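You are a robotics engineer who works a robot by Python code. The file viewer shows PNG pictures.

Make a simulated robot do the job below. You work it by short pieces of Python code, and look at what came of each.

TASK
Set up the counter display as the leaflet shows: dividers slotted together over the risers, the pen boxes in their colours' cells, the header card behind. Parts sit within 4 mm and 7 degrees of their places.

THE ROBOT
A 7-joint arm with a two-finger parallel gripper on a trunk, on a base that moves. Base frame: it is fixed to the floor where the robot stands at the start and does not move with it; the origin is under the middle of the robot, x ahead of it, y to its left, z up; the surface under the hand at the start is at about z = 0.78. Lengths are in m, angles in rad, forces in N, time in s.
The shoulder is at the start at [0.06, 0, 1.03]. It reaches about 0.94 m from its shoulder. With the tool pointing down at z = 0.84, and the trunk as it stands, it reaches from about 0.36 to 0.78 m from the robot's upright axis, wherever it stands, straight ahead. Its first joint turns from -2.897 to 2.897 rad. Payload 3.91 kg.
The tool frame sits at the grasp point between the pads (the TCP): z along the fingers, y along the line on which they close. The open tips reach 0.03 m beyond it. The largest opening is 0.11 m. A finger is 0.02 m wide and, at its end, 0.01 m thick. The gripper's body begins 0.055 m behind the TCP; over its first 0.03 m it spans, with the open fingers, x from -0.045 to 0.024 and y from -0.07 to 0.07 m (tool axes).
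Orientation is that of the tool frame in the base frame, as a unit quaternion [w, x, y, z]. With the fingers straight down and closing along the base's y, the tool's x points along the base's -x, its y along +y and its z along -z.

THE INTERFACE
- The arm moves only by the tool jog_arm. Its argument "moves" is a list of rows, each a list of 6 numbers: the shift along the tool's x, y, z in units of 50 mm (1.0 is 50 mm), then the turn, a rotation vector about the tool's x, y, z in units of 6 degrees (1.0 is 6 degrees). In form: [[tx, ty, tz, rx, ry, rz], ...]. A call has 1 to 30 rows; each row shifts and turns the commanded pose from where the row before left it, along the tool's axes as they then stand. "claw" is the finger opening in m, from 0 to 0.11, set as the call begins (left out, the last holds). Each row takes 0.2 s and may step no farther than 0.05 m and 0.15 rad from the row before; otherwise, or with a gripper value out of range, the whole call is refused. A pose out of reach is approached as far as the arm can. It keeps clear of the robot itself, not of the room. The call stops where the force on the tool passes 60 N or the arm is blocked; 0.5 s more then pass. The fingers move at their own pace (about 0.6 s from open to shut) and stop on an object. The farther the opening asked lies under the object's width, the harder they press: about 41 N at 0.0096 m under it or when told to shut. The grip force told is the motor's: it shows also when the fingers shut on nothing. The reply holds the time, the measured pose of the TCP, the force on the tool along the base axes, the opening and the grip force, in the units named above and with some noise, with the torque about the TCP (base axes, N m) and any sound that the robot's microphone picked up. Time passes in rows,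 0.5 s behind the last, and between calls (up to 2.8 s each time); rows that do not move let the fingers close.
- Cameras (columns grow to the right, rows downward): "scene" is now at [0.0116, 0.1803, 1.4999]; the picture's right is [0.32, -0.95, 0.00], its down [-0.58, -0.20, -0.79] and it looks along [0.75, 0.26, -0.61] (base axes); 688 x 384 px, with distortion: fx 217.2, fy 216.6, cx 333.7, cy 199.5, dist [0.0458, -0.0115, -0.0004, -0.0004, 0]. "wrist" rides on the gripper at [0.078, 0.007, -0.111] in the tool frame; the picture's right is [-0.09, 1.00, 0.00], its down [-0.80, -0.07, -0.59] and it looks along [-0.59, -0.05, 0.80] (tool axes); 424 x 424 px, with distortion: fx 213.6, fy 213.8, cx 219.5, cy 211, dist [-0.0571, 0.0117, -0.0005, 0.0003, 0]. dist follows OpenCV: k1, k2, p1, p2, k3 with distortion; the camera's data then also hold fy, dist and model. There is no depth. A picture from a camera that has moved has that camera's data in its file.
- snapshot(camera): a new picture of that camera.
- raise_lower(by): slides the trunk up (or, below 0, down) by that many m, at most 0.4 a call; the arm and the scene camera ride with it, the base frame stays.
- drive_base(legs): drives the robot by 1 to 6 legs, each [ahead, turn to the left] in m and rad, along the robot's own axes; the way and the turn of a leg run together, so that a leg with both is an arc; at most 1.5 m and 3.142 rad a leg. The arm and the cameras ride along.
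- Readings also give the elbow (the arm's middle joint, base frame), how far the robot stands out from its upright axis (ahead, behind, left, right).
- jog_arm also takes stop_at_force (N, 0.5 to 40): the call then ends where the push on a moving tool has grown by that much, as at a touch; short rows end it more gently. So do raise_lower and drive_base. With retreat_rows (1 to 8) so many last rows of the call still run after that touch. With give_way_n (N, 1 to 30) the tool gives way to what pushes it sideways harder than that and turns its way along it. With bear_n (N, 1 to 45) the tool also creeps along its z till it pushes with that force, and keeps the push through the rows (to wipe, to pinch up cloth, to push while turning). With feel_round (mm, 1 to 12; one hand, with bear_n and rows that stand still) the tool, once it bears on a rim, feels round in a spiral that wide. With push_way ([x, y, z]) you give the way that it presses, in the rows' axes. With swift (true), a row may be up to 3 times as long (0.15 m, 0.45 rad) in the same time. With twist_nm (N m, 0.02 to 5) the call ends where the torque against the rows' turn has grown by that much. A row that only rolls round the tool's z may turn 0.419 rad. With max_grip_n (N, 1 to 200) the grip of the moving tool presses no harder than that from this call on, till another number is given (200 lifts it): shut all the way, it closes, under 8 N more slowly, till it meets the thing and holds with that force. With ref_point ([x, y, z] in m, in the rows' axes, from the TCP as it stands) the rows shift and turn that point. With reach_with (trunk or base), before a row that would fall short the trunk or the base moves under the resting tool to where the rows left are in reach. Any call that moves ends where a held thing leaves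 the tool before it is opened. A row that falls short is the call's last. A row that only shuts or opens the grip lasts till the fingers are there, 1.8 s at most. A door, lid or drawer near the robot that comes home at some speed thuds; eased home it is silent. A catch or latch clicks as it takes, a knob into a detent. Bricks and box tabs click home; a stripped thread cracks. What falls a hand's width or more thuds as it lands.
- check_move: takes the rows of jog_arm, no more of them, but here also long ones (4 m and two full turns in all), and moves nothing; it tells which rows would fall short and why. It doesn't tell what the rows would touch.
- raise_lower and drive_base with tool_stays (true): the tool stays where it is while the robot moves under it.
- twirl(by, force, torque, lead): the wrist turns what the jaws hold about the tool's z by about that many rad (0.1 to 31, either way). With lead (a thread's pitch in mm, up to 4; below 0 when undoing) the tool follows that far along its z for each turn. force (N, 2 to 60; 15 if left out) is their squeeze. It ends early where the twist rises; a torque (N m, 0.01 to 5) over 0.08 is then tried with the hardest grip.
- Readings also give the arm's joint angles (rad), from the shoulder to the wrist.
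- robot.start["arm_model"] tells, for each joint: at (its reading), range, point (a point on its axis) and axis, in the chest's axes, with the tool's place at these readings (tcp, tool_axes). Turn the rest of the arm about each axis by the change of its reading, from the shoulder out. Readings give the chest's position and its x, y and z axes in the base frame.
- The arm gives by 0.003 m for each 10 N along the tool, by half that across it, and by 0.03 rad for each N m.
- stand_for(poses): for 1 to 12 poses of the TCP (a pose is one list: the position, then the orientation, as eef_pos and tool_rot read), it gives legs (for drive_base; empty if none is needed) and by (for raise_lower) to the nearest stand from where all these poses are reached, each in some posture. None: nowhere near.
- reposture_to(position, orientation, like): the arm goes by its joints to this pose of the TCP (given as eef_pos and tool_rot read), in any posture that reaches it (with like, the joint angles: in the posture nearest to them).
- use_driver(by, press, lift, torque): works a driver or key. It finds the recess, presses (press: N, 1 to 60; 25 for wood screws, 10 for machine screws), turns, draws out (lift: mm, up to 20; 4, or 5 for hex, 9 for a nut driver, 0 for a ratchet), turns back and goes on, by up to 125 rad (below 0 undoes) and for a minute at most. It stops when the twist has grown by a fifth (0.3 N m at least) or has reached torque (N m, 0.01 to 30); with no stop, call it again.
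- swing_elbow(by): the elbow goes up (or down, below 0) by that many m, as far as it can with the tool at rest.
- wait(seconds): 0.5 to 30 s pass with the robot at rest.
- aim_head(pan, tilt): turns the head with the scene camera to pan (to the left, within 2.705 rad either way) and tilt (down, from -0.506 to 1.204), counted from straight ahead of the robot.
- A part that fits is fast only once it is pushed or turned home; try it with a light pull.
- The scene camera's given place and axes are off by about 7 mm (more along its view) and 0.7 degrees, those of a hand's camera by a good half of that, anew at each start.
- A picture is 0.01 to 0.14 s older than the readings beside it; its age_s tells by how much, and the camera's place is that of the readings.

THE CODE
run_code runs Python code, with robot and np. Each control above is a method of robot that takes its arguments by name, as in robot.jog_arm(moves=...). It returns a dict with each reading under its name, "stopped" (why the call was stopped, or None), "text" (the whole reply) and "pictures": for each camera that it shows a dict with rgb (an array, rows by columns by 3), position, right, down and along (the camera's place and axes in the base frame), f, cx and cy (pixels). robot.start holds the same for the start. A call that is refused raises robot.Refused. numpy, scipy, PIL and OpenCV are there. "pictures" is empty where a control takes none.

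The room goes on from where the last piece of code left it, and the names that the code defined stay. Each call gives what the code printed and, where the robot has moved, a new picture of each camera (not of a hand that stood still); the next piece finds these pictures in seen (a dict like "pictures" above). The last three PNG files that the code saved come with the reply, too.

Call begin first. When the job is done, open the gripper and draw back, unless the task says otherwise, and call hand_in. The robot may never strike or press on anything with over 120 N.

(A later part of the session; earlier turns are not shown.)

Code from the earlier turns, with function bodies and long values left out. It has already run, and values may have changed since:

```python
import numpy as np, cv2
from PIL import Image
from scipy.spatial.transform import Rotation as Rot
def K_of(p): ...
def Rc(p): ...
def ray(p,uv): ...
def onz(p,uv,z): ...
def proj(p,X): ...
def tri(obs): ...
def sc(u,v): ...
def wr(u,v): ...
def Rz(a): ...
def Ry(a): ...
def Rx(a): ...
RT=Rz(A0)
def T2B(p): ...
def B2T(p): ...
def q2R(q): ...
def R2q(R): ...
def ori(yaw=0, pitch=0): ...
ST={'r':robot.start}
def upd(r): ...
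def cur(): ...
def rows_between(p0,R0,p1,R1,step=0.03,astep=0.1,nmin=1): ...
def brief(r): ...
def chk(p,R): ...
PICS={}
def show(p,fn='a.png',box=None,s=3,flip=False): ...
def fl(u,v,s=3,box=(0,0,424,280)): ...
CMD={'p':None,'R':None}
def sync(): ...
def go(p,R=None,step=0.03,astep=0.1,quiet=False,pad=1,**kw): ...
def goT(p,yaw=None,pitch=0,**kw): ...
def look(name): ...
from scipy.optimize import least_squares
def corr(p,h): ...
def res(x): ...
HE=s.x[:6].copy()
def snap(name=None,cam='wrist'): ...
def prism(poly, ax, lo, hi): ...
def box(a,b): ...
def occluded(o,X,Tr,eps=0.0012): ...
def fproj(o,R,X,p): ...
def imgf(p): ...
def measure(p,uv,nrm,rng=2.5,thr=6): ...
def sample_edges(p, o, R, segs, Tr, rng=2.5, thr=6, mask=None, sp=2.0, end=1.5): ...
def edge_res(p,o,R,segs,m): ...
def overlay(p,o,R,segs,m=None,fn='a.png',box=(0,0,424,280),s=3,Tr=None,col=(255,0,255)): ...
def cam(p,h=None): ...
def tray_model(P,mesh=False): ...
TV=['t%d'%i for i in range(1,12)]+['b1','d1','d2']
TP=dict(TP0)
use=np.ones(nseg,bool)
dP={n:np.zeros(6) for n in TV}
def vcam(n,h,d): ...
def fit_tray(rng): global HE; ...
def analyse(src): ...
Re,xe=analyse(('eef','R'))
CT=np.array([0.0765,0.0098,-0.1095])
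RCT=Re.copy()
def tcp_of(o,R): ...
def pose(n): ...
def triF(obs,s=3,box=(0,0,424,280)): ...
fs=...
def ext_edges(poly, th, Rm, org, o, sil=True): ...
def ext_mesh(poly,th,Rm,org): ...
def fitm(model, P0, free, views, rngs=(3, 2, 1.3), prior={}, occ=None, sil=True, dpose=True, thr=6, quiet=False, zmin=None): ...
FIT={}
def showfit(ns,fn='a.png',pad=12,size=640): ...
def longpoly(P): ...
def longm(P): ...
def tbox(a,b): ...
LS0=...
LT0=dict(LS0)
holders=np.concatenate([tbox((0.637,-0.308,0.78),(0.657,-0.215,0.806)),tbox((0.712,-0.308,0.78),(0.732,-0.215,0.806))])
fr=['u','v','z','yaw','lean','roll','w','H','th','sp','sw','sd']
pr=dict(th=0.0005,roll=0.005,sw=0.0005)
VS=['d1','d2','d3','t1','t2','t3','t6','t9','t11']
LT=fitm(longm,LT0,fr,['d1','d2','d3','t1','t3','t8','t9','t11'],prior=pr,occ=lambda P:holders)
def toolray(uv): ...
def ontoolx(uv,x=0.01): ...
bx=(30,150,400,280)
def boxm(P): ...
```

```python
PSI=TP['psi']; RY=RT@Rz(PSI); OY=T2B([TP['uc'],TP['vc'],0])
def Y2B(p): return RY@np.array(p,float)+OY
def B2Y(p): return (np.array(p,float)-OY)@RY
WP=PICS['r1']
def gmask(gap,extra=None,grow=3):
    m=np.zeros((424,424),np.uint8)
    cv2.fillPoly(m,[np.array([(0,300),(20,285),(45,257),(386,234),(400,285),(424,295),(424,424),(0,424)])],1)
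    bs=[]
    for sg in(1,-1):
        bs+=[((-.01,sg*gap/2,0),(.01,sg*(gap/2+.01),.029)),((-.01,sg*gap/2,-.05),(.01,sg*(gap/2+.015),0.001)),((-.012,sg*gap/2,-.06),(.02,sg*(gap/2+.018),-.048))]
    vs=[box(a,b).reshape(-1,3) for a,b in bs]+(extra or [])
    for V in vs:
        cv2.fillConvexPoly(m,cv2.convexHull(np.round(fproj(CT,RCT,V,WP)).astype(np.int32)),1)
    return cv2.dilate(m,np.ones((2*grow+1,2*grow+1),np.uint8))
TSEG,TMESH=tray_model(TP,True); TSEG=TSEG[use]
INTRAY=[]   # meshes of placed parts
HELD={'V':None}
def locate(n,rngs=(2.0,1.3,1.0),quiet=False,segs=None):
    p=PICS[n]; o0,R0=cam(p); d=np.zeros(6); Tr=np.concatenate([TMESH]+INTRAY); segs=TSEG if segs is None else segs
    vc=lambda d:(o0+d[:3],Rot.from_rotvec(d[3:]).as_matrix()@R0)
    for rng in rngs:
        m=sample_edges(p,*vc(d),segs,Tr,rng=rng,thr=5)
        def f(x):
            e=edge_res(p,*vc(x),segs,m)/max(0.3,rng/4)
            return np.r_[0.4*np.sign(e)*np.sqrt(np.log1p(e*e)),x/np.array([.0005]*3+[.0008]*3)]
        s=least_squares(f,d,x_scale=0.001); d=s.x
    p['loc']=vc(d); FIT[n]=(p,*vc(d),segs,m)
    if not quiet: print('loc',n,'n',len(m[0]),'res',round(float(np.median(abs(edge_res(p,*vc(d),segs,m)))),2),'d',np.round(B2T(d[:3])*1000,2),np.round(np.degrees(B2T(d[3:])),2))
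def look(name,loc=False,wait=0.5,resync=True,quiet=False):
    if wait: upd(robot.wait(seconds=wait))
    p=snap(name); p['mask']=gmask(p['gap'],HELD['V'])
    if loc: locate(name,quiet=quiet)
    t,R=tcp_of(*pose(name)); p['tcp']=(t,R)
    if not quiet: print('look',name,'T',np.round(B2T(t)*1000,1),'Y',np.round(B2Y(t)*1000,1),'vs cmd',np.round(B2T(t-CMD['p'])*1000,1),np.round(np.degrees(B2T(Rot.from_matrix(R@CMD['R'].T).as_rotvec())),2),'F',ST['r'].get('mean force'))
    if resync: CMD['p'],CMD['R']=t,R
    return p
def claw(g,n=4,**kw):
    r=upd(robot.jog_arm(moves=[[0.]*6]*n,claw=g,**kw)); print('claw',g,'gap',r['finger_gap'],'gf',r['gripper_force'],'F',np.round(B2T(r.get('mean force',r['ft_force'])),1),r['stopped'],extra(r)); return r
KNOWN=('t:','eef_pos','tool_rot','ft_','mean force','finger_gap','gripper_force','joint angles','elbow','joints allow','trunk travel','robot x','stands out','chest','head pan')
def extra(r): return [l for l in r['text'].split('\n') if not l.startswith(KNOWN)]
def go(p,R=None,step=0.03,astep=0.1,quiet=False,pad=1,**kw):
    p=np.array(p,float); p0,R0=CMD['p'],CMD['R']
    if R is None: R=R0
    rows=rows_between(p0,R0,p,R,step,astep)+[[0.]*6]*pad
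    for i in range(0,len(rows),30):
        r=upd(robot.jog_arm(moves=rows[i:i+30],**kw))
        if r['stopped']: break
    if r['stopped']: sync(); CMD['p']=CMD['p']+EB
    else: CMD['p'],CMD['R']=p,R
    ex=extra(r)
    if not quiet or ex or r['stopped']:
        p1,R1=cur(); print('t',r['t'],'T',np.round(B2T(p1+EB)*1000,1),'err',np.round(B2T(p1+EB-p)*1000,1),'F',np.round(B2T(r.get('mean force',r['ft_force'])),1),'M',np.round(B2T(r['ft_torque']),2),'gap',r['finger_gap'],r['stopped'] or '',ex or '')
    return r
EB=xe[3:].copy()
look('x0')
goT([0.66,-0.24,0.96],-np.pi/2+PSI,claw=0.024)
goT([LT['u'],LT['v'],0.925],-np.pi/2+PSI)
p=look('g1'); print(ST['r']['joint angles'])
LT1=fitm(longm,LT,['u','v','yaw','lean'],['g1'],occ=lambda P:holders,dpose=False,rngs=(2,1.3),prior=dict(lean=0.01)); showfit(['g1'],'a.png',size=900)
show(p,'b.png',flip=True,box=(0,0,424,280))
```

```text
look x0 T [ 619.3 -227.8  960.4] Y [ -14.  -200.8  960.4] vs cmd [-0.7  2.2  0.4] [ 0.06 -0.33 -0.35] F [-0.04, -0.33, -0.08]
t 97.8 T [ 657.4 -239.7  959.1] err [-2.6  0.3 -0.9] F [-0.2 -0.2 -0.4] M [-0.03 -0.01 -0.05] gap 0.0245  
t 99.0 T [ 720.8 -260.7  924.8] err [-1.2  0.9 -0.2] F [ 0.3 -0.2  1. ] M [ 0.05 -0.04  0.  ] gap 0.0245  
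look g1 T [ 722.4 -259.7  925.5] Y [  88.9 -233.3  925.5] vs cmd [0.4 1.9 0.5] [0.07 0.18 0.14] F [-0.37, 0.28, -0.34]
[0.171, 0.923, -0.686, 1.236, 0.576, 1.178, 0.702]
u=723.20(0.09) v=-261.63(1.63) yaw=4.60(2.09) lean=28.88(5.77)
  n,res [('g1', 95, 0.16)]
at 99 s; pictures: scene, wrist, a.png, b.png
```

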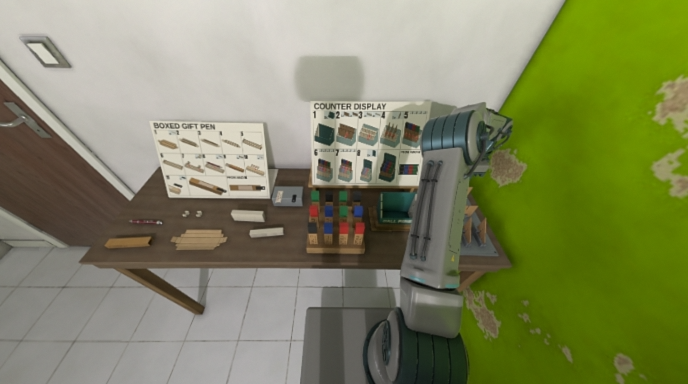

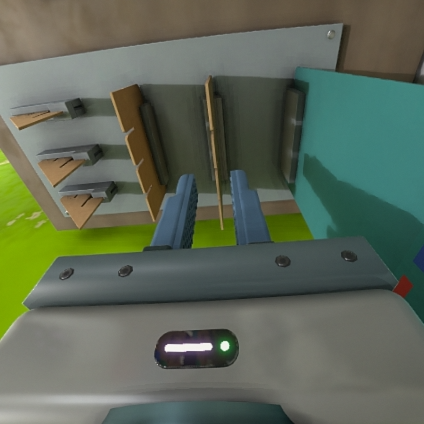

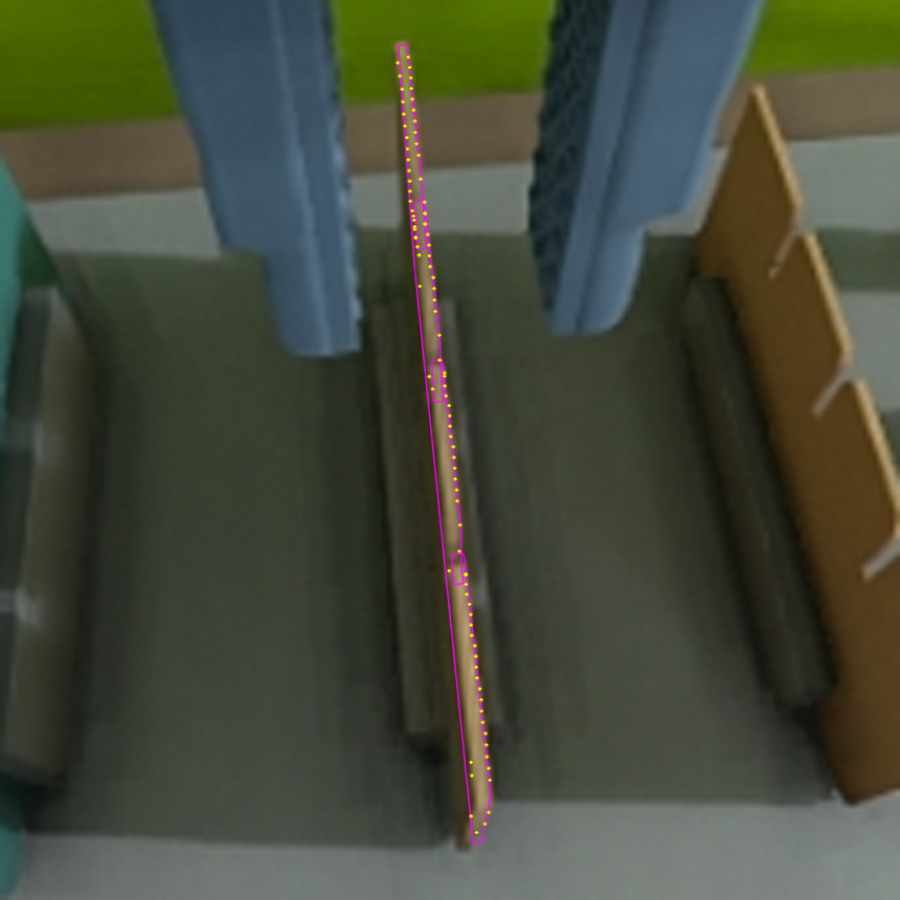

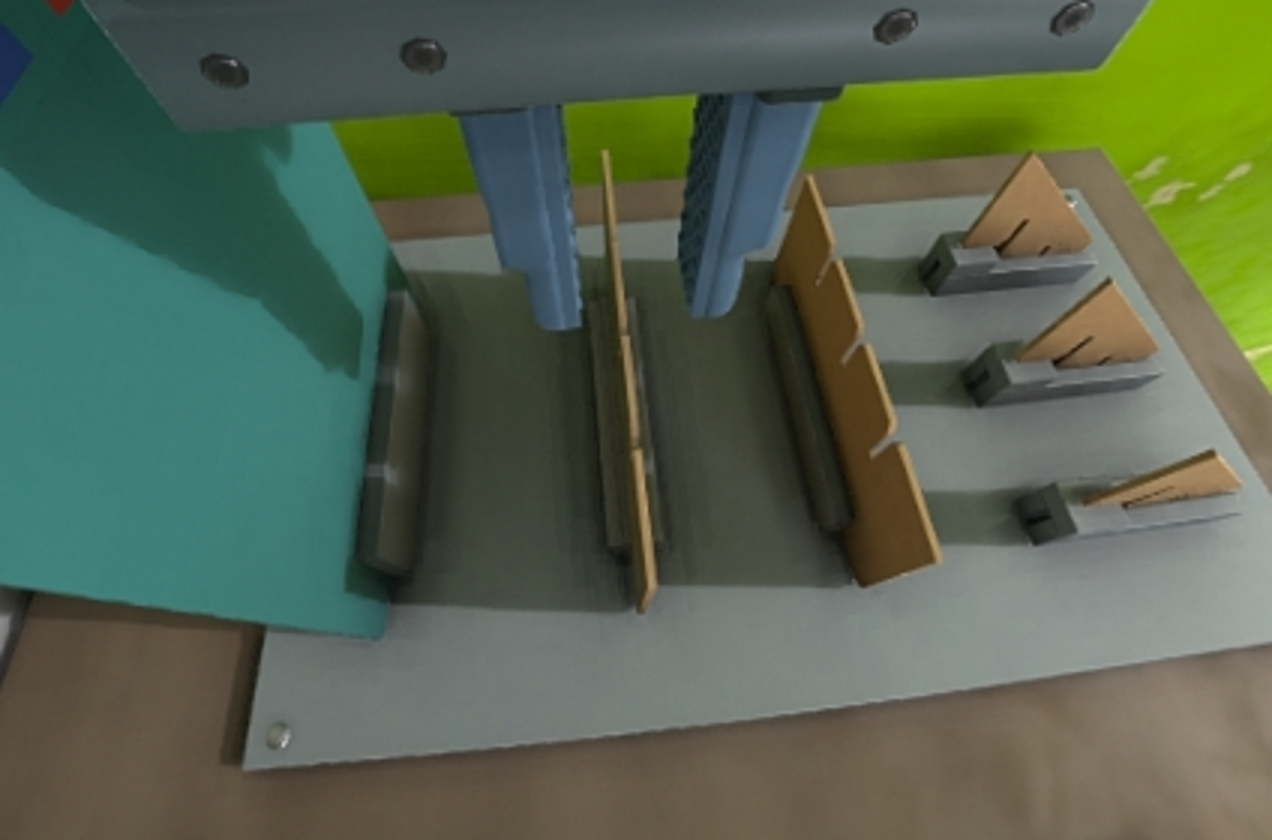

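```python
goT([0.7226,-0.2616,0.8834],-np.pi/2+PSI,step=0.01,stop_at_force=6)
look('g2',resync=False)
claw(0.0,n=7,max_grip_n=25)
look('g3',resync=False)
c=B2T(CMD['p'])
goT(c+[0,0,0.03],step=0.005,stop_at_force=10)
goT(c+[0,0,0.06],step=0.01)
p=look('g4'); show(p,'a.png',flip=True,box=(130,20,300,260),s=5)
```

```text
t 101.6 T [ 720.  -263.5  882.8] err [-2.6 -1.9 -0.6] F [ 0.2  0.2 -0.3] M [0.   0.05 0.02] gap 0.0245  
look g2 T [ 721.4 -263.9  883.4] Y [  87.8 -237.5  883.4] vs cmd [-1.2 -2.3 -0. ] [0.   0.35 0.12] F [-0.25, -0.12, 0.25]
claw 0.0 gap 0.0011 gf 25.4 F [1.4 0.1 0. ] None []
look g3 T [ 721.7 -262.8  882.3] Y [  88.1 -236.4  882.3] vs cmd [-0.9 -1.2 -1.1] [-0.03 -0.56  0.19] F [1.94, 0.91, 0.28]
t 106.7 T [ 720.3 -263.6  912. ] err [-2.3 -2.  -1.4] F [-0.3 -0.2  0.4] M [-0.02  0.02 -0.02] gap 0.001  
t 107.6 T [ 720.9 -263.2  943.2] err [-1.7 -1.6 -0.2] F [ 0.6 -0.2 -1. ] M [-0.02  0.01  0.03] gap 0.001  
look g4 T [ 721.5 -262.1  942. ] Y [  88.  -235.7  942. ] vs cmd [-1.1 -0.5 -1.4] [ 0.01 -0.24  0.12] F [-0.39, -0.01, -0.09]
at 108 s; pictures: scene, wrist, a.png
```

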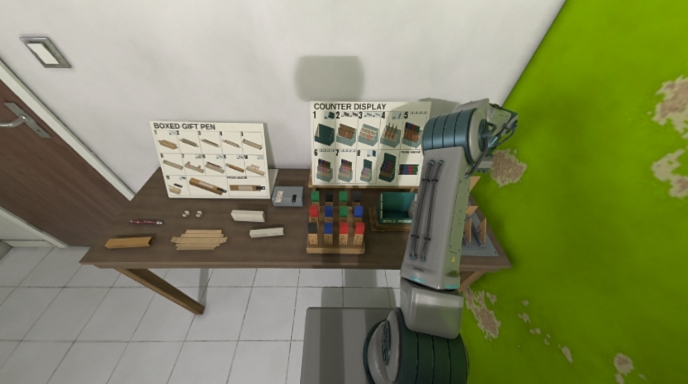

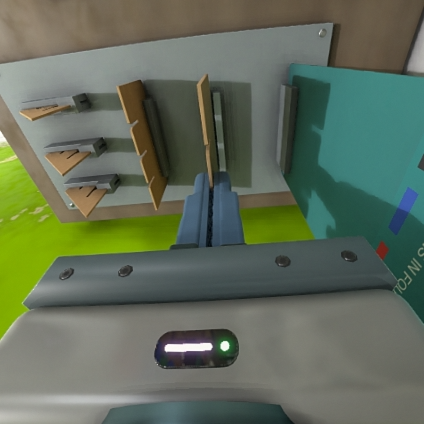

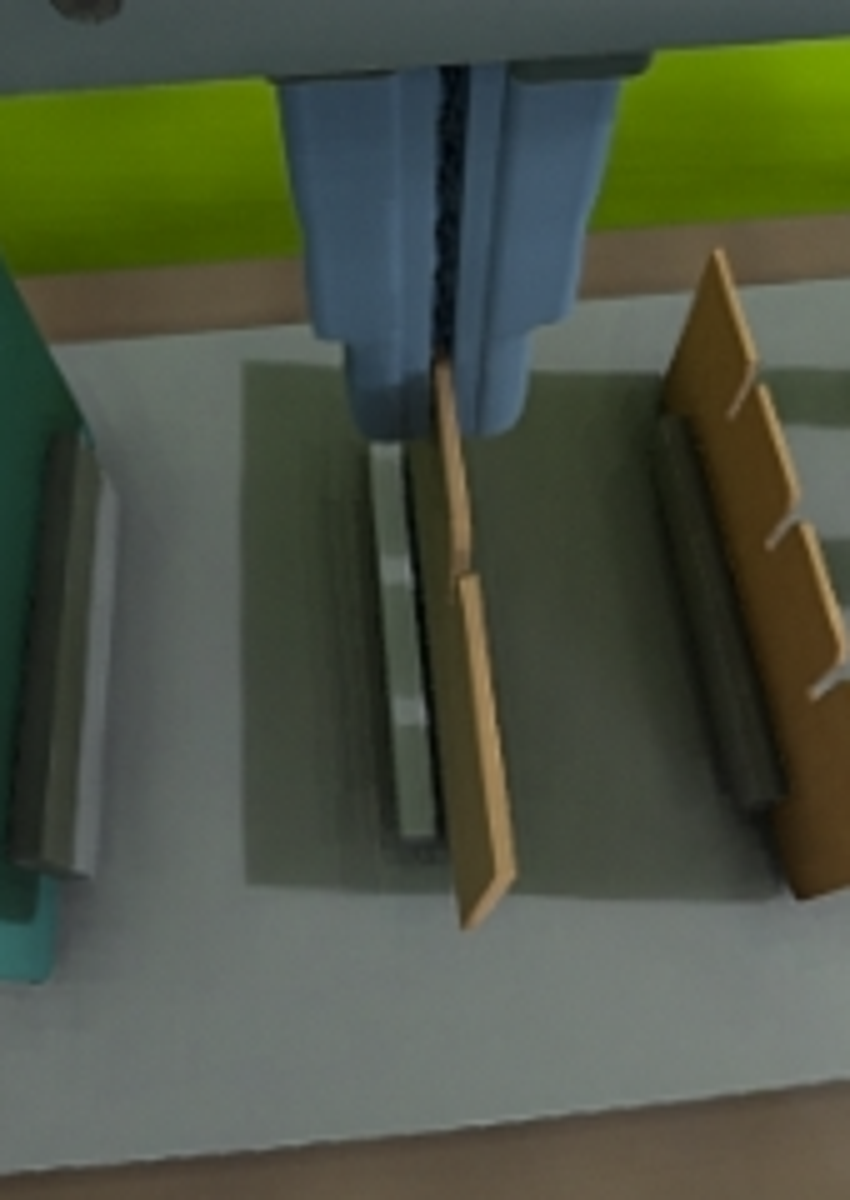

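```python
RH=np.diag([1.,-1,-1])
def inhand(n,gap=None):
    p=dict(PICS[n]); p['loc']=(CT,RCT); p['mask']=gmask(max(p['gap'],0.002),grow=1); PICS[n+'h']=p; return n+'h'
def longh(P): return [(longpoly(P),P['th'],RH@Rz(P['yaw'])@Rx(P['lean'])@Ry(P['roll']),np.array([P['x'],P['y'],P['z']]))]
c=B2T(CMD['p'])
goT([0.70,-0.22,1.01],-np.pi/2+PSI)
go(Y2B([0.0093,0,0.99]),ori(-np.pi/2+PSI))
LT.update(H=0.0874,w=0.0636,th=0.002,sd=0.0215)
HT0=dict(LT); HT0.update(x=0.0015,y=0,z=0.0095,yaw=0,lean=0,roll=0)
m=longh(HT0)[0]; HELD['V']=[ext_edges(*m,None).reshape(-1,3)]
p=look('g5',loc=True,resync=False)
HT=fitm(longh,HT0,['x','y','z','yaw','lean','roll'],[inhand('g4'),inhand('g5')],dpose=False,sil=False,rngs=(2,1.3,1.0),prior=dict(x=0.001,z=0.001,roll=0.006,lean=0.01,yaw=0.01,y=0.001),occ=lambda P:box((-P['w'],-.001,P['z']+0.003),(P['w']-0.003,.001,P['z']+P['H']-0.003))[:0]); showfit(['g4h','g5h'],'a.png',size=800)
showfit(['g5'],'b.png',size=900)
```

```text
t 109.3 T [ 700.4 -220.9 1011.9] err [ 0.4 -0.9  1.9] F [ 0.5 -0.   0.1] M [ 0.01 -0.01  0.04] gap 0.001  
t 111.3 T [644.3 -27.2 990.5] err [ 2.8 -0.3  0.5] F [ 0.3  0.8 -0.4] M [-0.01 -0.02  0.01] gap 0.001  
loc g5 n 314 res 0.14 d [-0.29  0.67 -0.47] [ 0.06 -0.02 -0.01]
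look g5 T [644.2 -27.6 990.7] Y [ 12.   -0.8 990.7] vs cmd [ 2.7 -0.8  0.7] [-0.16  0.27 -0.26] F [-0.12, 0.17, 0.09]
x=2.58(0.21) y=-0.37(0.12) z=9.53(0.80) yaw=-1.95(2.38) lean=-7.79(1.35) roll=-2.83(4.45)
  n,res [('g4h', 132, 0.15), ('g5h', 131, 0.14)]
Traceback (most recent call last):
  File "code25", line 14, in <module>
    showfit(['g5'],'b.png',size=900)
    ~~~~~~~^^^^^^^^^^^^^^^^^^^^^^^^^
  File "code21", line 47, in showfit
    p,o,R,Sg_,m=FIT[n]; uv=m[2] if len(m[2]) else fproj(o,R,Sg_.reshape(-1,3),p)
                ~~~^^^
KeyError: 'g5'
at 112 s; pictures: scene, wrist, a.png
```

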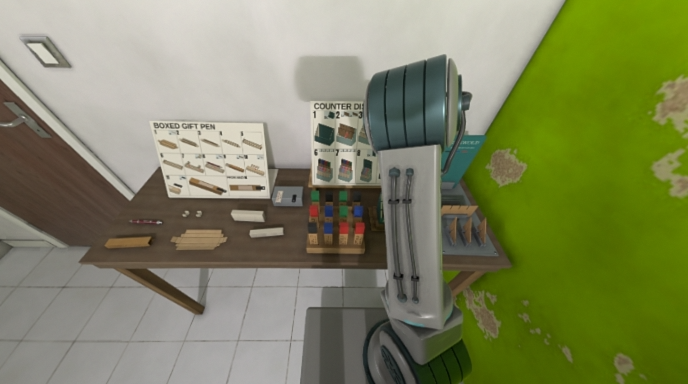

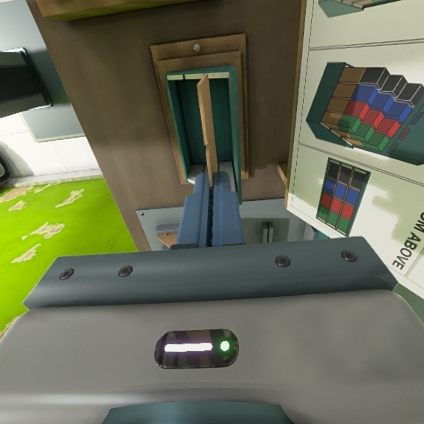

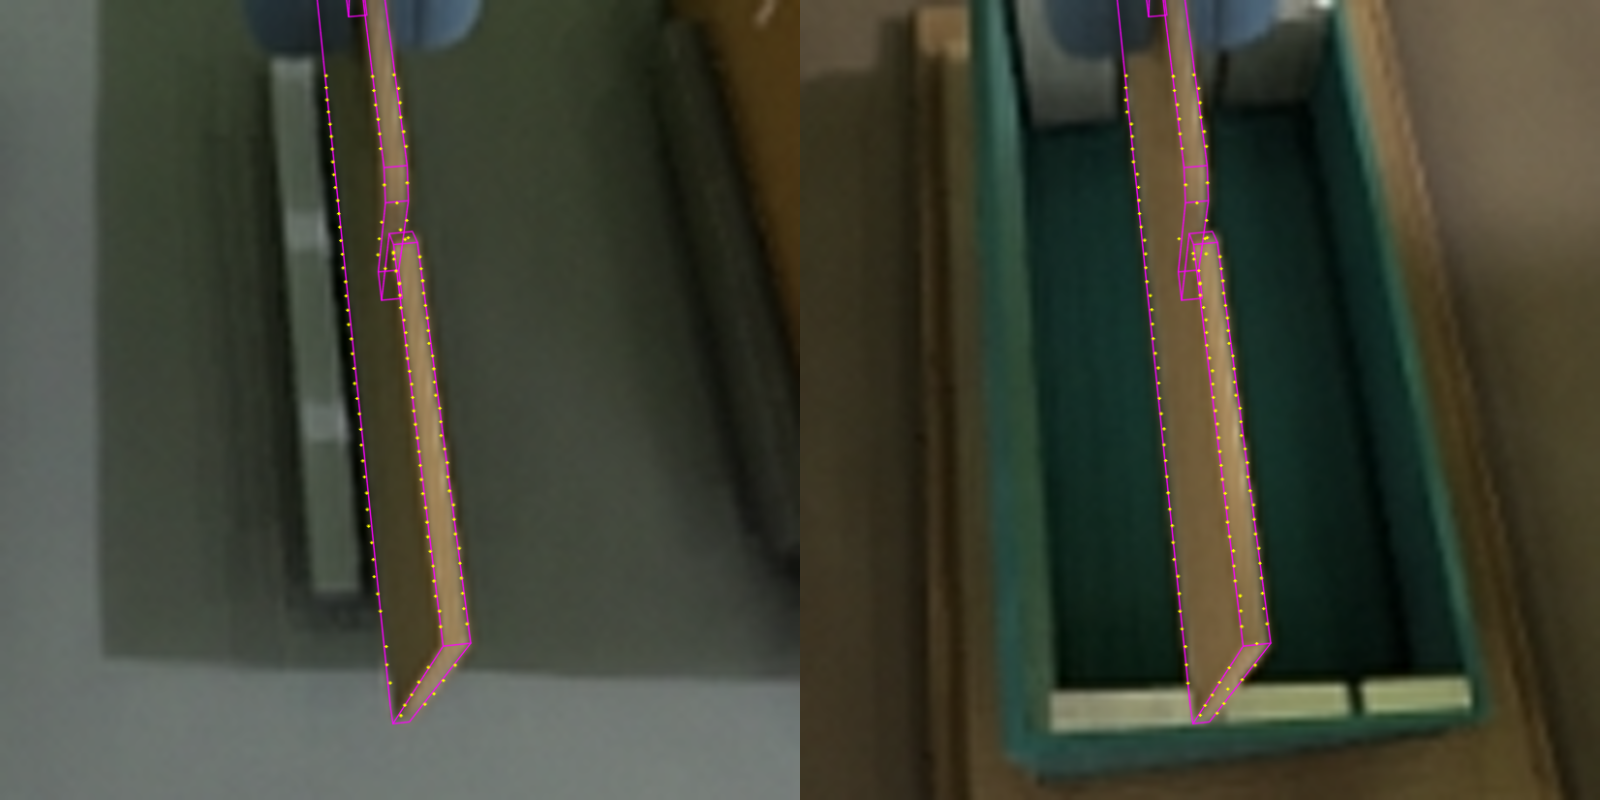

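```python
_fitm=fitm
def fitm(*a,**k):
    old=dict(FIT); r=_fitm(*a,**k); new=dict(FIT); FIT.update(old); FIT.update(new); return r
def tcp_for(Hm,oh,Rm,ow):
    R=Rm@Hm.T; return ow-R@oh,R
CNT=[0]
def servo(t,R,pts,tol=0.0003,n=5,gain=0.9,name='s',step=0.01):
    # pts: tool-frame points whose placement matters
    pts=np.array(pts)
    for i in range(n):
        CNT[0]+=1; nm='%s%d'%(name,CNT[0]); p=look(nm,loc=True,resync=False,quiet=True); tm,Rm=p['tcp']
        e=((pts@Rm.T+tm)-(pts@R.T+t))@RY
        er=Rot.from_matrix(Rm@R.T).as_rotvec()
        print(nm,'e mm',np.round(e*1000,2).tolist(),'rot deg',np.round(np.degrees(er@RY),2),'n',len(FIT[nm][4][0]))
        if abs(e[:,:2]).max()<tol and abs(e[:,2]).max()<0.001 or i==n-1: break
        c=pts.mean(0); dR=Rot.from_rotvec(-gain*er).as_matrix(); dc=gain*((R@c+t)-(Rm@c+tm))
        Rn=dR@CMD['R']; pn=CMD['p']+CMD['R']@c+dc-Rn@c
        go(pn,Rn,step=step,quiet=True,pad=2)
    return nm
_,_,Hm,oh=longh(HT)[0]
RLONG=RY@Rz(np.pi/2)
UT=(TP['g3']+TP['g4'])/2; US=(TP['g1']+TP['g2'])/2
pts=np.array([(-0.0636,0,-HT['H']),(0.0636,0,-HT['H'])])@Hm.T+oh
t,R=tcp_for(Hm,oh,RLONG,Y2B([UT,0,0.884+HT['H']]))
CMD['p'],CMD['R']=PICS['g5']['tcp']
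go(t,R,step=0.01)
nm=servo(t,R,pts)
showfit([nm],'a.png',size=900)
```

```text
t 112.6 T [639.9 -28.6 981.2] err [-2.   0.8  0.2] F [-0.5 -1.  -0.3] M [ 0.02 -0.01 -0.03] gap 0.001  
s1 e mm [[-0.66, 0.56, 0.67], [-0.83, 0.56, 0.47]] rot deg [-0.09 -0.21  0.08] n 334
s2 e mm [[0.01, -0.45, -0.92], [-0.31, -0.45, -0.8]] rot deg [0.05 0.26 0.14] n 337
s3 e mm [[-0.29, -0.28, 0.5], [-0.5, -0.28, 0.53]] rot deg [ 0.01 -0.22  0.09] n 339
s4 e mm [[0.76, -0.22, -0.06], [0.75, -0.22, -0.03]] rot deg [ 0.01 -0.21  0.01] n 338
s5 e mm [[-1.26, 0.71, -0.11], [-0.23, 0.71, 0.08]] rot deg [ 0.08  0.3  -0.47] n 336
at 118 s; pictures: scene, wrist, a.png
```

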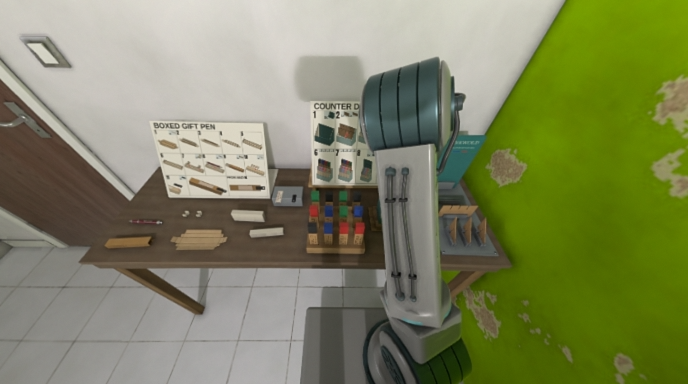

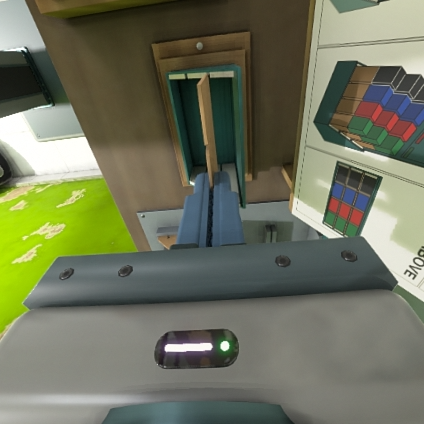

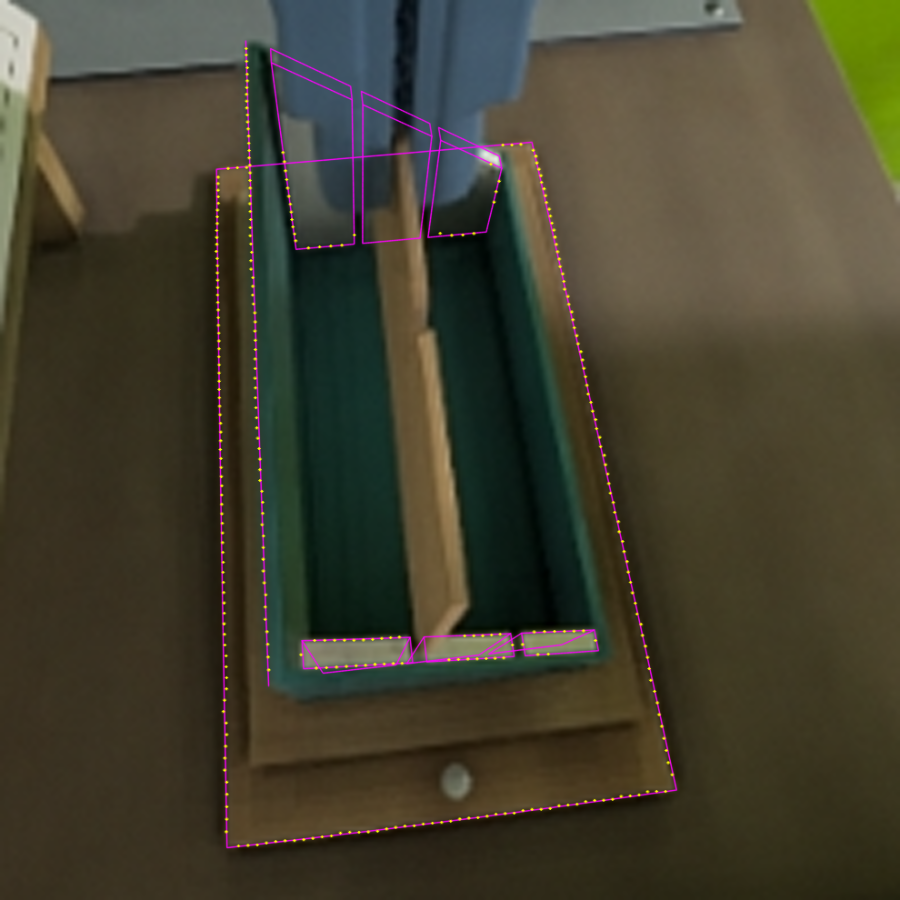

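```python
def gopath(wps,quiet=True,pad=1,**kw):
    # wps: list of (p,R,step)
    rows=[];p0,R0=CMD['p'],CMD['R']
    for p,R,st in wps:
        rows+=rows_between(p0,R0,np.array(p,float),R,st,0.1); p0,R0=np.array(p,float),R
    rows+=[[0.]*6]*pad
    for i in range(0,len(rows),30):
        r=upd(robot.jog_arm(moves=rows[i:i+30],**kw))
        if r['stopped']: break
    if r['stopped']: sync(); CMD['p']=CMD['p']+EB
    else: CMD['p'],CMD['R']=p0,R0
    if not quiet or extra(r) or r['stopped']: print('t',r['t'],'Y',np.round(B2Y(cur()[0]+EB)*1000,1),'F',np.round(np.array(r.get('mean force',r['ft_force']))@RY,1),'M',np.round(np.array(r['ft_torque'])@RY,2),'gap',r['finger_gap'],r['stopped'] or '',extra(r) or '')
    return r
UP=np.array([0,0,1.])
def servo(t,R,pts,tol=0.0004,n=5,gain=0.8,name='s',lift=0.008,tolv=None,first=True):
    pts=np.array(pts); tolv=tolv or tol
    for i in range(n):
        CNT[0]+=1; nm='%s%d'%(name,CNT[0]); p=look(nm,loc=True,resync=False,quiet=True); tm,Rm=p['tcp']
        e=((pts@Rm.T+tm)-(pts@R.T+t))@RY
        er=Rot.from_matrix(Rm@R.T).as_rotvec()
        print(nm,'e mm',np.round(e*1000,2).tolist(),'rot deg',np.round(np.degrees(er@RY),2),'n',len(FIT[nm][4][0]))
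        ok=abs(e[:,0]).max()<tol and abs(e[:,1]).max()<tolv and abs(e[:,2]).max()<0.0012
        if (ok and (first or i>0)) or i==n-1: break
        c=pts.mean(0); dR=Rot.from_rotvec(-gain*0.7*er).as_matrix(); dc=gain*((R@c+t)-(Rm@c+tm))
        Rn=dR@CMD['R']; pn=CMD['p']+CMD['R']@c+dc-Rn@c
        gopath([(pn+lift*UP,Rn,0.01),(pn+lift*UP,Rn,0.01),(pn,Rn,0.003)])
    ST['ok']=ok
    return nm
t,R=tcp_for(Hm,oh,RLONG,Y2B([UT+0.0004,0,0.884+HT['H']]))
nm=servo(t,R,pts,first=False)
```

```text
s6 e mm [[-1.69, 0.71, -0.11], [-0.65, 0.71, 0.07]] rot deg [ 0.08  0.3  -0.47] n 337
s7 e mm [[-0.67, -0.01, -1.02], [-0.9, -0.01, -0.96]] rot deg [0.03 0.3  0.1 ] n 339
s8 e mm [[0.28, 0.43, 0.09], [0.03, 0.43, 0.21]] rot deg [ 0.05 -0.29  0.11] n 337
s9 e mm [[0.68, -0.2, -0.22], [0.56, -0.21, -0.06]] rot deg [ 0.07 -0.16  0.05] n 337
s10 e mm [[-0.63, -0.92, -0.02], [-0.6, -0.92, 0.16]] rot deg [ 0.08  0.33 -0.01] n 341
at 126 s; pictures: scene, wrist
```

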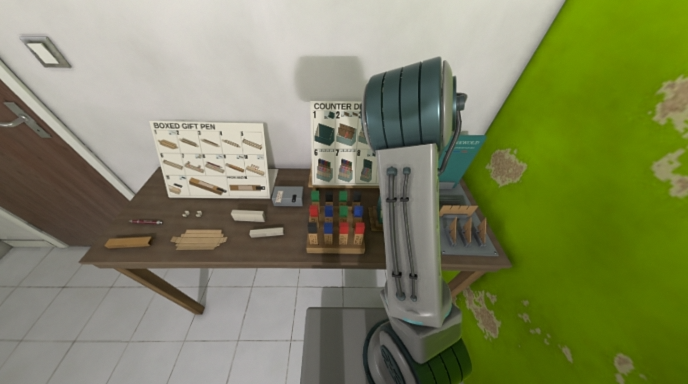

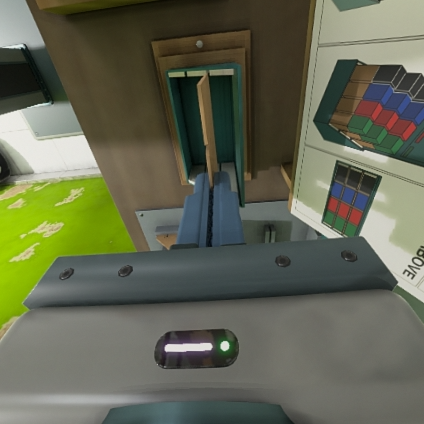

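```python
def meas():
    CNT[0]+=1; nm='m'; p=look(nm,loc=True,resync=False,quiet=True,wait=0); return p['tcp']
p0,R0=CMD['p'].copy(),CMD['R'].copy()
def rep(tag):
    tm,Rm=meas(); print(tag,np.round((tm-p0)@RY*1000,2),np.round(np.degrees(Rot.from_matrix(Rm@R0.T).as_rotvec()@RY),2),'eef',np.round((cur()[0]+EB-p0)@RY*1000,1),ST['r']['joint angles'])
rep('0')
for k in range(1,9):
    gopath([(p0+RY@[0.0003*k,0,0],R0,0.01)],pad=1); rep('u %.1f'%(0.3*k))
for k in range(7,-1,-1):
    gopath([(p0+RY@[0.0003*k,0,0],R0,0.01)],pad=1); rep('u %.1f'%(0.3*k))
```

```text
0 [-1.51 -0.88 -0.58] [0.21 0.07 0.16] eef [-1.9 -1.1 -0.7] [-0.44, 0.501, -0.822, 1.843, 0.424, 0.998, 1.014]
u 0.3 [-1.53 -0.87 -0.62] [0.21 0.08 0.15] eef [-1.9 -1.1 -0.8] [-0.44, 0.501, -0.822, 1.843, 0.424, 0.998, 1.014]
u 0.6 [-1.52 -0.86 -0.56] [0.21 0.07 0.16] eef [-1.9 -1.1 -0.7] [-0.44, 0.501, -0.822, 1.841, 0.424, 0.998, 1.014]
u 0.9 [-0.45 -0.63 -0.86] [0.14 0.05 0.24] eef [-1.5 -1.4 -1. ] [-0.438, 0.503, -0.82, 1.838, 0.426, 0.998, 1.014]
u 1.2 [-0.58 -0.59 -0.93] [0.14 0.05 0.24] eef [-1.6 -1.4 -1. ] [-0.438, 0.503, -0.82, 1.838, 0.426, 0.998, 1.014]
u 1.5 [-0.32  0.19 -1.29] [0.11 0.14 0.23] eef [-1.6  0.3 -1.7] [-0.44, 0.503, -0.82, 1.84, 0.424, 0.998, 1.018]
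u 1.8 [-0.33  0.5  -1.32] [0.14 0.14 0.22] eef [-1.6  0.2 -1.7] [-0.44, 0.503, -0.82, 1.84, 0.424, 0.998, 1.018]
u 2.1 [-0.32  0.45 -1.33] [0.13 0.13 0.22] eef [-1.6  0.2 -1.7] [-0.44, 0.503, -0.82, 1.84, 0.424, 0.998, 1.018]
u 2.4 [ 0.68  0.71 -1.27] [0.05 0.06 0.27] eef [-0.6  0.4 -1.1] [-0.438, 0.506, -0.819, 1.836, 0.426, 1.0, 1.018]
u 2.1 [ 0.62  0.78 -1.3 ] [0.05 0.05 0.27] eef [-0.8  0.4 -1.2] [-0.438, 0.506, -0.819, 1.836, 0.426, 1.0, 1.018]
u 1.8 [ 0.62  0.78 -1.29] [0.05 0.05 0.27] eef [-0.8  0.4 -1.2] [-0.438, 0.506, -0.819, 1.836, 0.426, 1.0, 1.018]
u 1.5 [-0.4  -0.33 -1.26] [0.18 0.05 0.26] eef [-1.2 -1.8 -1.5] [-0.438, 0.504, -0.82, 1.84, 0.426, 0.998, 1.014]
u 1.2 [-0.49 -0.74 -0.62] [0.26 0.03 0.26] eef [-1.  -2.  -0.2] [-0.438, 0.503, -0.82, 1.838, 0.424, 1.0, 1.016]
u 0.9 [-1.01 -0.26 -0.55] [0.15 0.08 0.25] eef [-2.9 -1.2 -0.4] [-0.44, 0.501, -0.82, 1.841, 0.424, 0.998, 1.016]
u 0.6 [-1.15 -0.29 -0.51] [0.15 0.09 0.26] eef [-2.8 -1.2 -0.4] [-0.44, 0.501, -0.82, 1.841, 0.422, 0.998, 1.016]
u 0.3 [-1.13 -0.3  -0.52] [0.15 0.09 0.26] eef [-2.8 -1.2 -0.4] [-0.44, 0.501, -0.82, 1.841, 0.424, 0.998, 1.016]
u 0.0 [-1.97 -0.06 -0.65] [0.1  0.08 0.3 ] eef [-3.6  0.7 -0.3] [-0.442, 0.499, -0.822, 1.845, 0.422, 0.997, 1.016]
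at 135 s; pictures: scene, wrist
```

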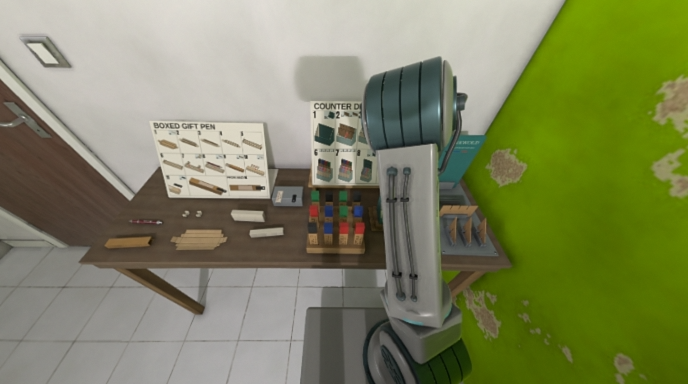

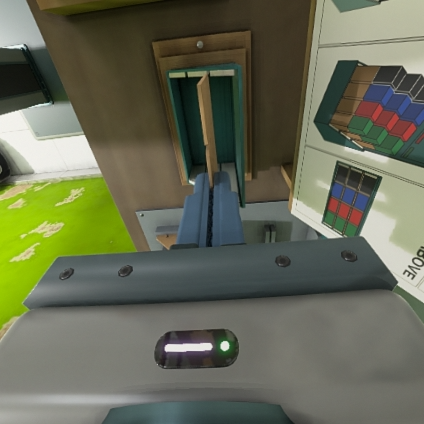

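```python
def servo(t,R,pts,tol=0.0005,n=6,gain=0.7,name='s',tolv=None,rtol=0.45,tolz=0.0015):
    pts=np.array(pts); tolv=tolv or tol
    for i in range(n):
        CNT[0]+=1; nm='%s%d'%(name,CNT[0]); p=look(nm,loc=True,resync=False,quiet=True,wait=0 if i else 0.5); tm,Rm=p['tcp']
        e=((pts@Rm.T+tm)-(pts@R.T+t))@RY
        er=Rot.from_matrix(Rm@R.T).as_rotvec(); erd=np.degrees(er@RY)
        print(nm,'e mm',np.round(e*1000,2).tolist(),'rot deg',np.round(erd,2),'n',len(FIT[nm][4][0]))
        em=e.mean(0); rbad=abs(erd)>rtol
        ok=abs(em[0])<tol and abs(em[1])<tolv and abs(em[2])<tolz and not rbad.any()
        if ok or i==n-1: break
        c=pts.mean(0); dR=Rot.from_rotvec(-RY@(np.radians(erd)*rbad*0.8)).as_matrix()
        g=np.where(abs(em)>0.0015,1.0,gain)*(abs(em)>0.6*np.array([tol,tolv,tolz]))
        Rn=dR@CMD['R']; pn=CMD['p']+CMD['R']@c-RY@(g*em)-Rn@c
        gopath([(pn,Rn,0.005)],pad=2)
    ST['ok']=ok
    return nm
def down(dz,step=0.001,F=4,lat=(0,0),**kw):
    r=gopath([(CMD['p']+RY@[lat[0],lat[1],-dz],CMD['R'],step)],quiet=False,pad=3,stop_at_force=F,**kw); return r
t,R=tcp_for(Hm,oh,RLONG,Y2B([UT+0.0004,0,0.883+HT['H']]))
nm=servo(t,R,pts)
if ST['ok']:
    r=down(0.012)
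    p=look('i1',loc=True,resync=False); tm,Rm=p['tcp']; print(np.round(B2Y(pts@Rm.T+tm)*1000,2)); show(p,'a.png',flip=True,box=(140,20,290,240),s=5)
```

```text
s28 e mm [[-1.09, -0.31, 1.03], [-1.37, -0.31, 0.98]] rot deg [-0.02  0.34  0.12] n 338
s29 e mm [[-0.03, -0.36, 0.32], [-0.22, -0.36, 0.49]] rot deg [0.08 0.33 0.09] n 339
t 139.0 Y [  8.9  -2.6 970.6] F [-0.1  0.3  0.1] M [0.03 0.01 0.02] gap 0.001 stopped in row 13: the force on the tool changed by as much as was asked; the commanded pose now lies on the row's line, as far along as the tool got ["stopped in row 13: the force on the tool changed by as much as was asked; the commanded pose now lies on the row's line, as far along as the tool got"]
loc i1 n 352 res 0.13 d [-0.39  0.32 -0.31] [ 0.01 -0.02  0.01]
look i1 T [642.6 -29.7 971.9] Y [ 10.4  -2.8 971.9] vs cmd [ 1.5 -0.3  1.3] [ 0.09  0.13 -0.06] F [-0.04, -0.15, 0.27]
[[  9.36 -63.78 874.9 ]
 [  9.3   63.42 875.03]]
at 139 s; pictures: scene, wrist, a.png
```

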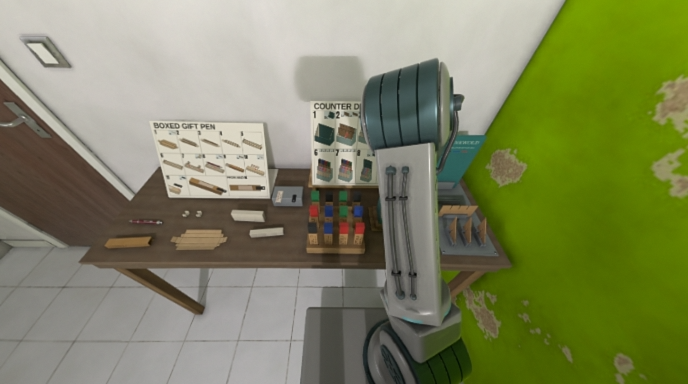

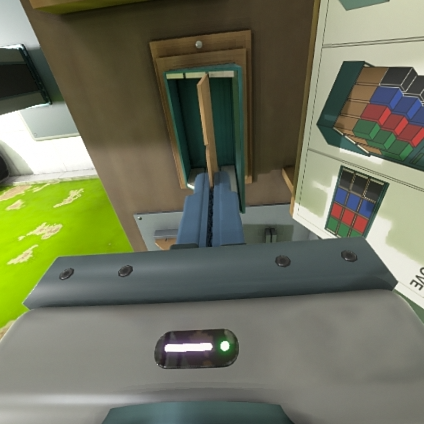

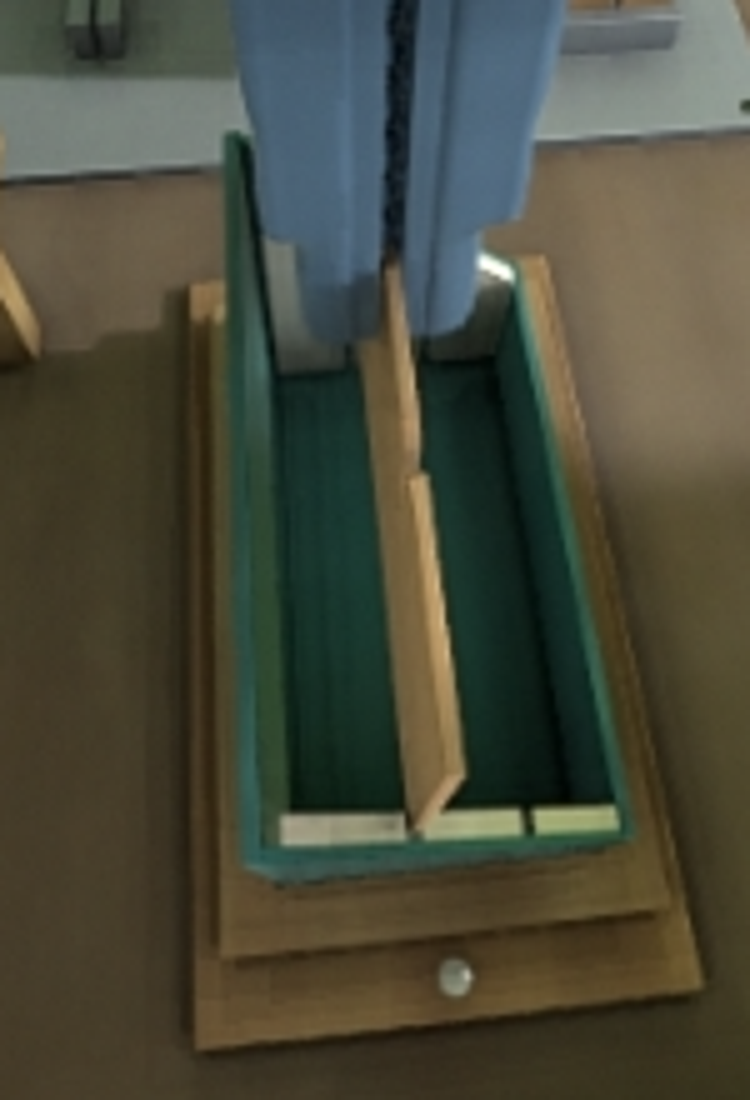

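```python
def gopath(wps,quiet=True,pad=1,**kw):
    rows=[];p0,R0=CMD['p'],CMD['R']; tr=[]
    for p,R,st in wps:
        p=np.array(p,float); rr=rows_between(p0,R0,p,R,st,0.1); rows+=rr; tr+=[(p0,p,R)]*len(rr); p0,R0=p,R
    rows+=[[0.]*6]*pad; tr+=[tr[-1]]*pad
    off=cur()[0]-CMD['p']
    for i in range(0,len(rows),30):
        r=upd(robot.jog_arm(moves=rows[i:i+30],**kw))
        if r['stopped']: break
    ex=[l[:60] for l in extra(r)]
    if r['stopped']:
        import re; m=re.search(r'row (\d+)',r['stopped'])
        if m and "row's line" in r['stopped']:
            a,b,R=tr[i+int(m.group(1))-1]; L=np.linalg.norm(b-a)
            d=(b-a)/L if L>1e-9 else np.zeros(3)
            CMD['p']=a+d*((cur()[0]-off-a)@d); CMD['R']=R
        else: sync(); CMD['p']=CMD['p']+EB; print(r['stopped'])
    else: CMD['p'],CMD['R']=p0,R0
    if not quiet or ex: print('t',r['t'],'Y',np.round(B2Y(cur()[0]+EB)*1000,1),'F',np.round(np.array(r.get('mean force',r['ft_force']))@RY,1),'M',np.round(np.array(r['ft_torque'])@RY,2),'gap',r['finger_gap'],ex or '')
    return r
def ft(n=3):
    F=[];M=[]
    for i in range(n):
        r=upd(robot.wait(seconds=0.5)); F.append(r['mean force']); M.append(r['ft_torque'])
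    F=np.mean(F,0)@RY; M=np.mean(M,0)@RY; print('  F',np.round(F,2),'M',np.round(M,3)); return F,M
CMD['p'],CMD['R']=PICS['i1']['tcp']
show(PICS['i1'],'a.png',flip=True,box=(185,60,235,100),s=20)
ft()
gopath([(CMD['p']-0.0015*UP,CMD['R'],0.0005)],quiet=False,pad=2); ft()
p=look('i2',loc=True,resync=False)
HT2=fitm(longh,HT,['x','y','z','yaw','lean','roll'],[inhand('i2')],dpose=False,sil=False,rngs=(2,1.3,1.0),prior=dict(x=0.001,z=0.001,roll=0.02,lean=0.01,yaw=0.01,y=0.001))
show(p,'b.png',flip=True,box=(185,60,235,100),s=20)
```

```text
F [ 0.13 -0.04 -0.06] M [ 0.014 -0.002 -0.01 ]
t 142.1 Y [  8.5  -2.1 969.6] F [-0.3 -0.1  0. ] M [ 0.01 -0.03  0.02] gap 0.001 
  F [-0.01 -0.07 -0.06] M [ 0.02  -0.012  0.013]
loc i2 n 351 res 0.14 d [-0.6   0.1   0.64] [0.   0.02 0.  ]
look i2 T [642.6 -29.6 970.1] Y [ 10.4  -2.8 970.1] vs cmd [-0.   0.1 -0.3] [-0.02 -0.08  0.01] F [-0.29, -0.35, -0.11]
x=2.56(0.25) y=-0.46(0.16) z=9.62(0.88) yaw=-3.27(3.28) lean=-6.94(1.71) roll=-2.91(7.79)
  n,res [('i2h', 134, 0.12)]
at 144 s; pictures: scene, wrist, a.png, b.png
```

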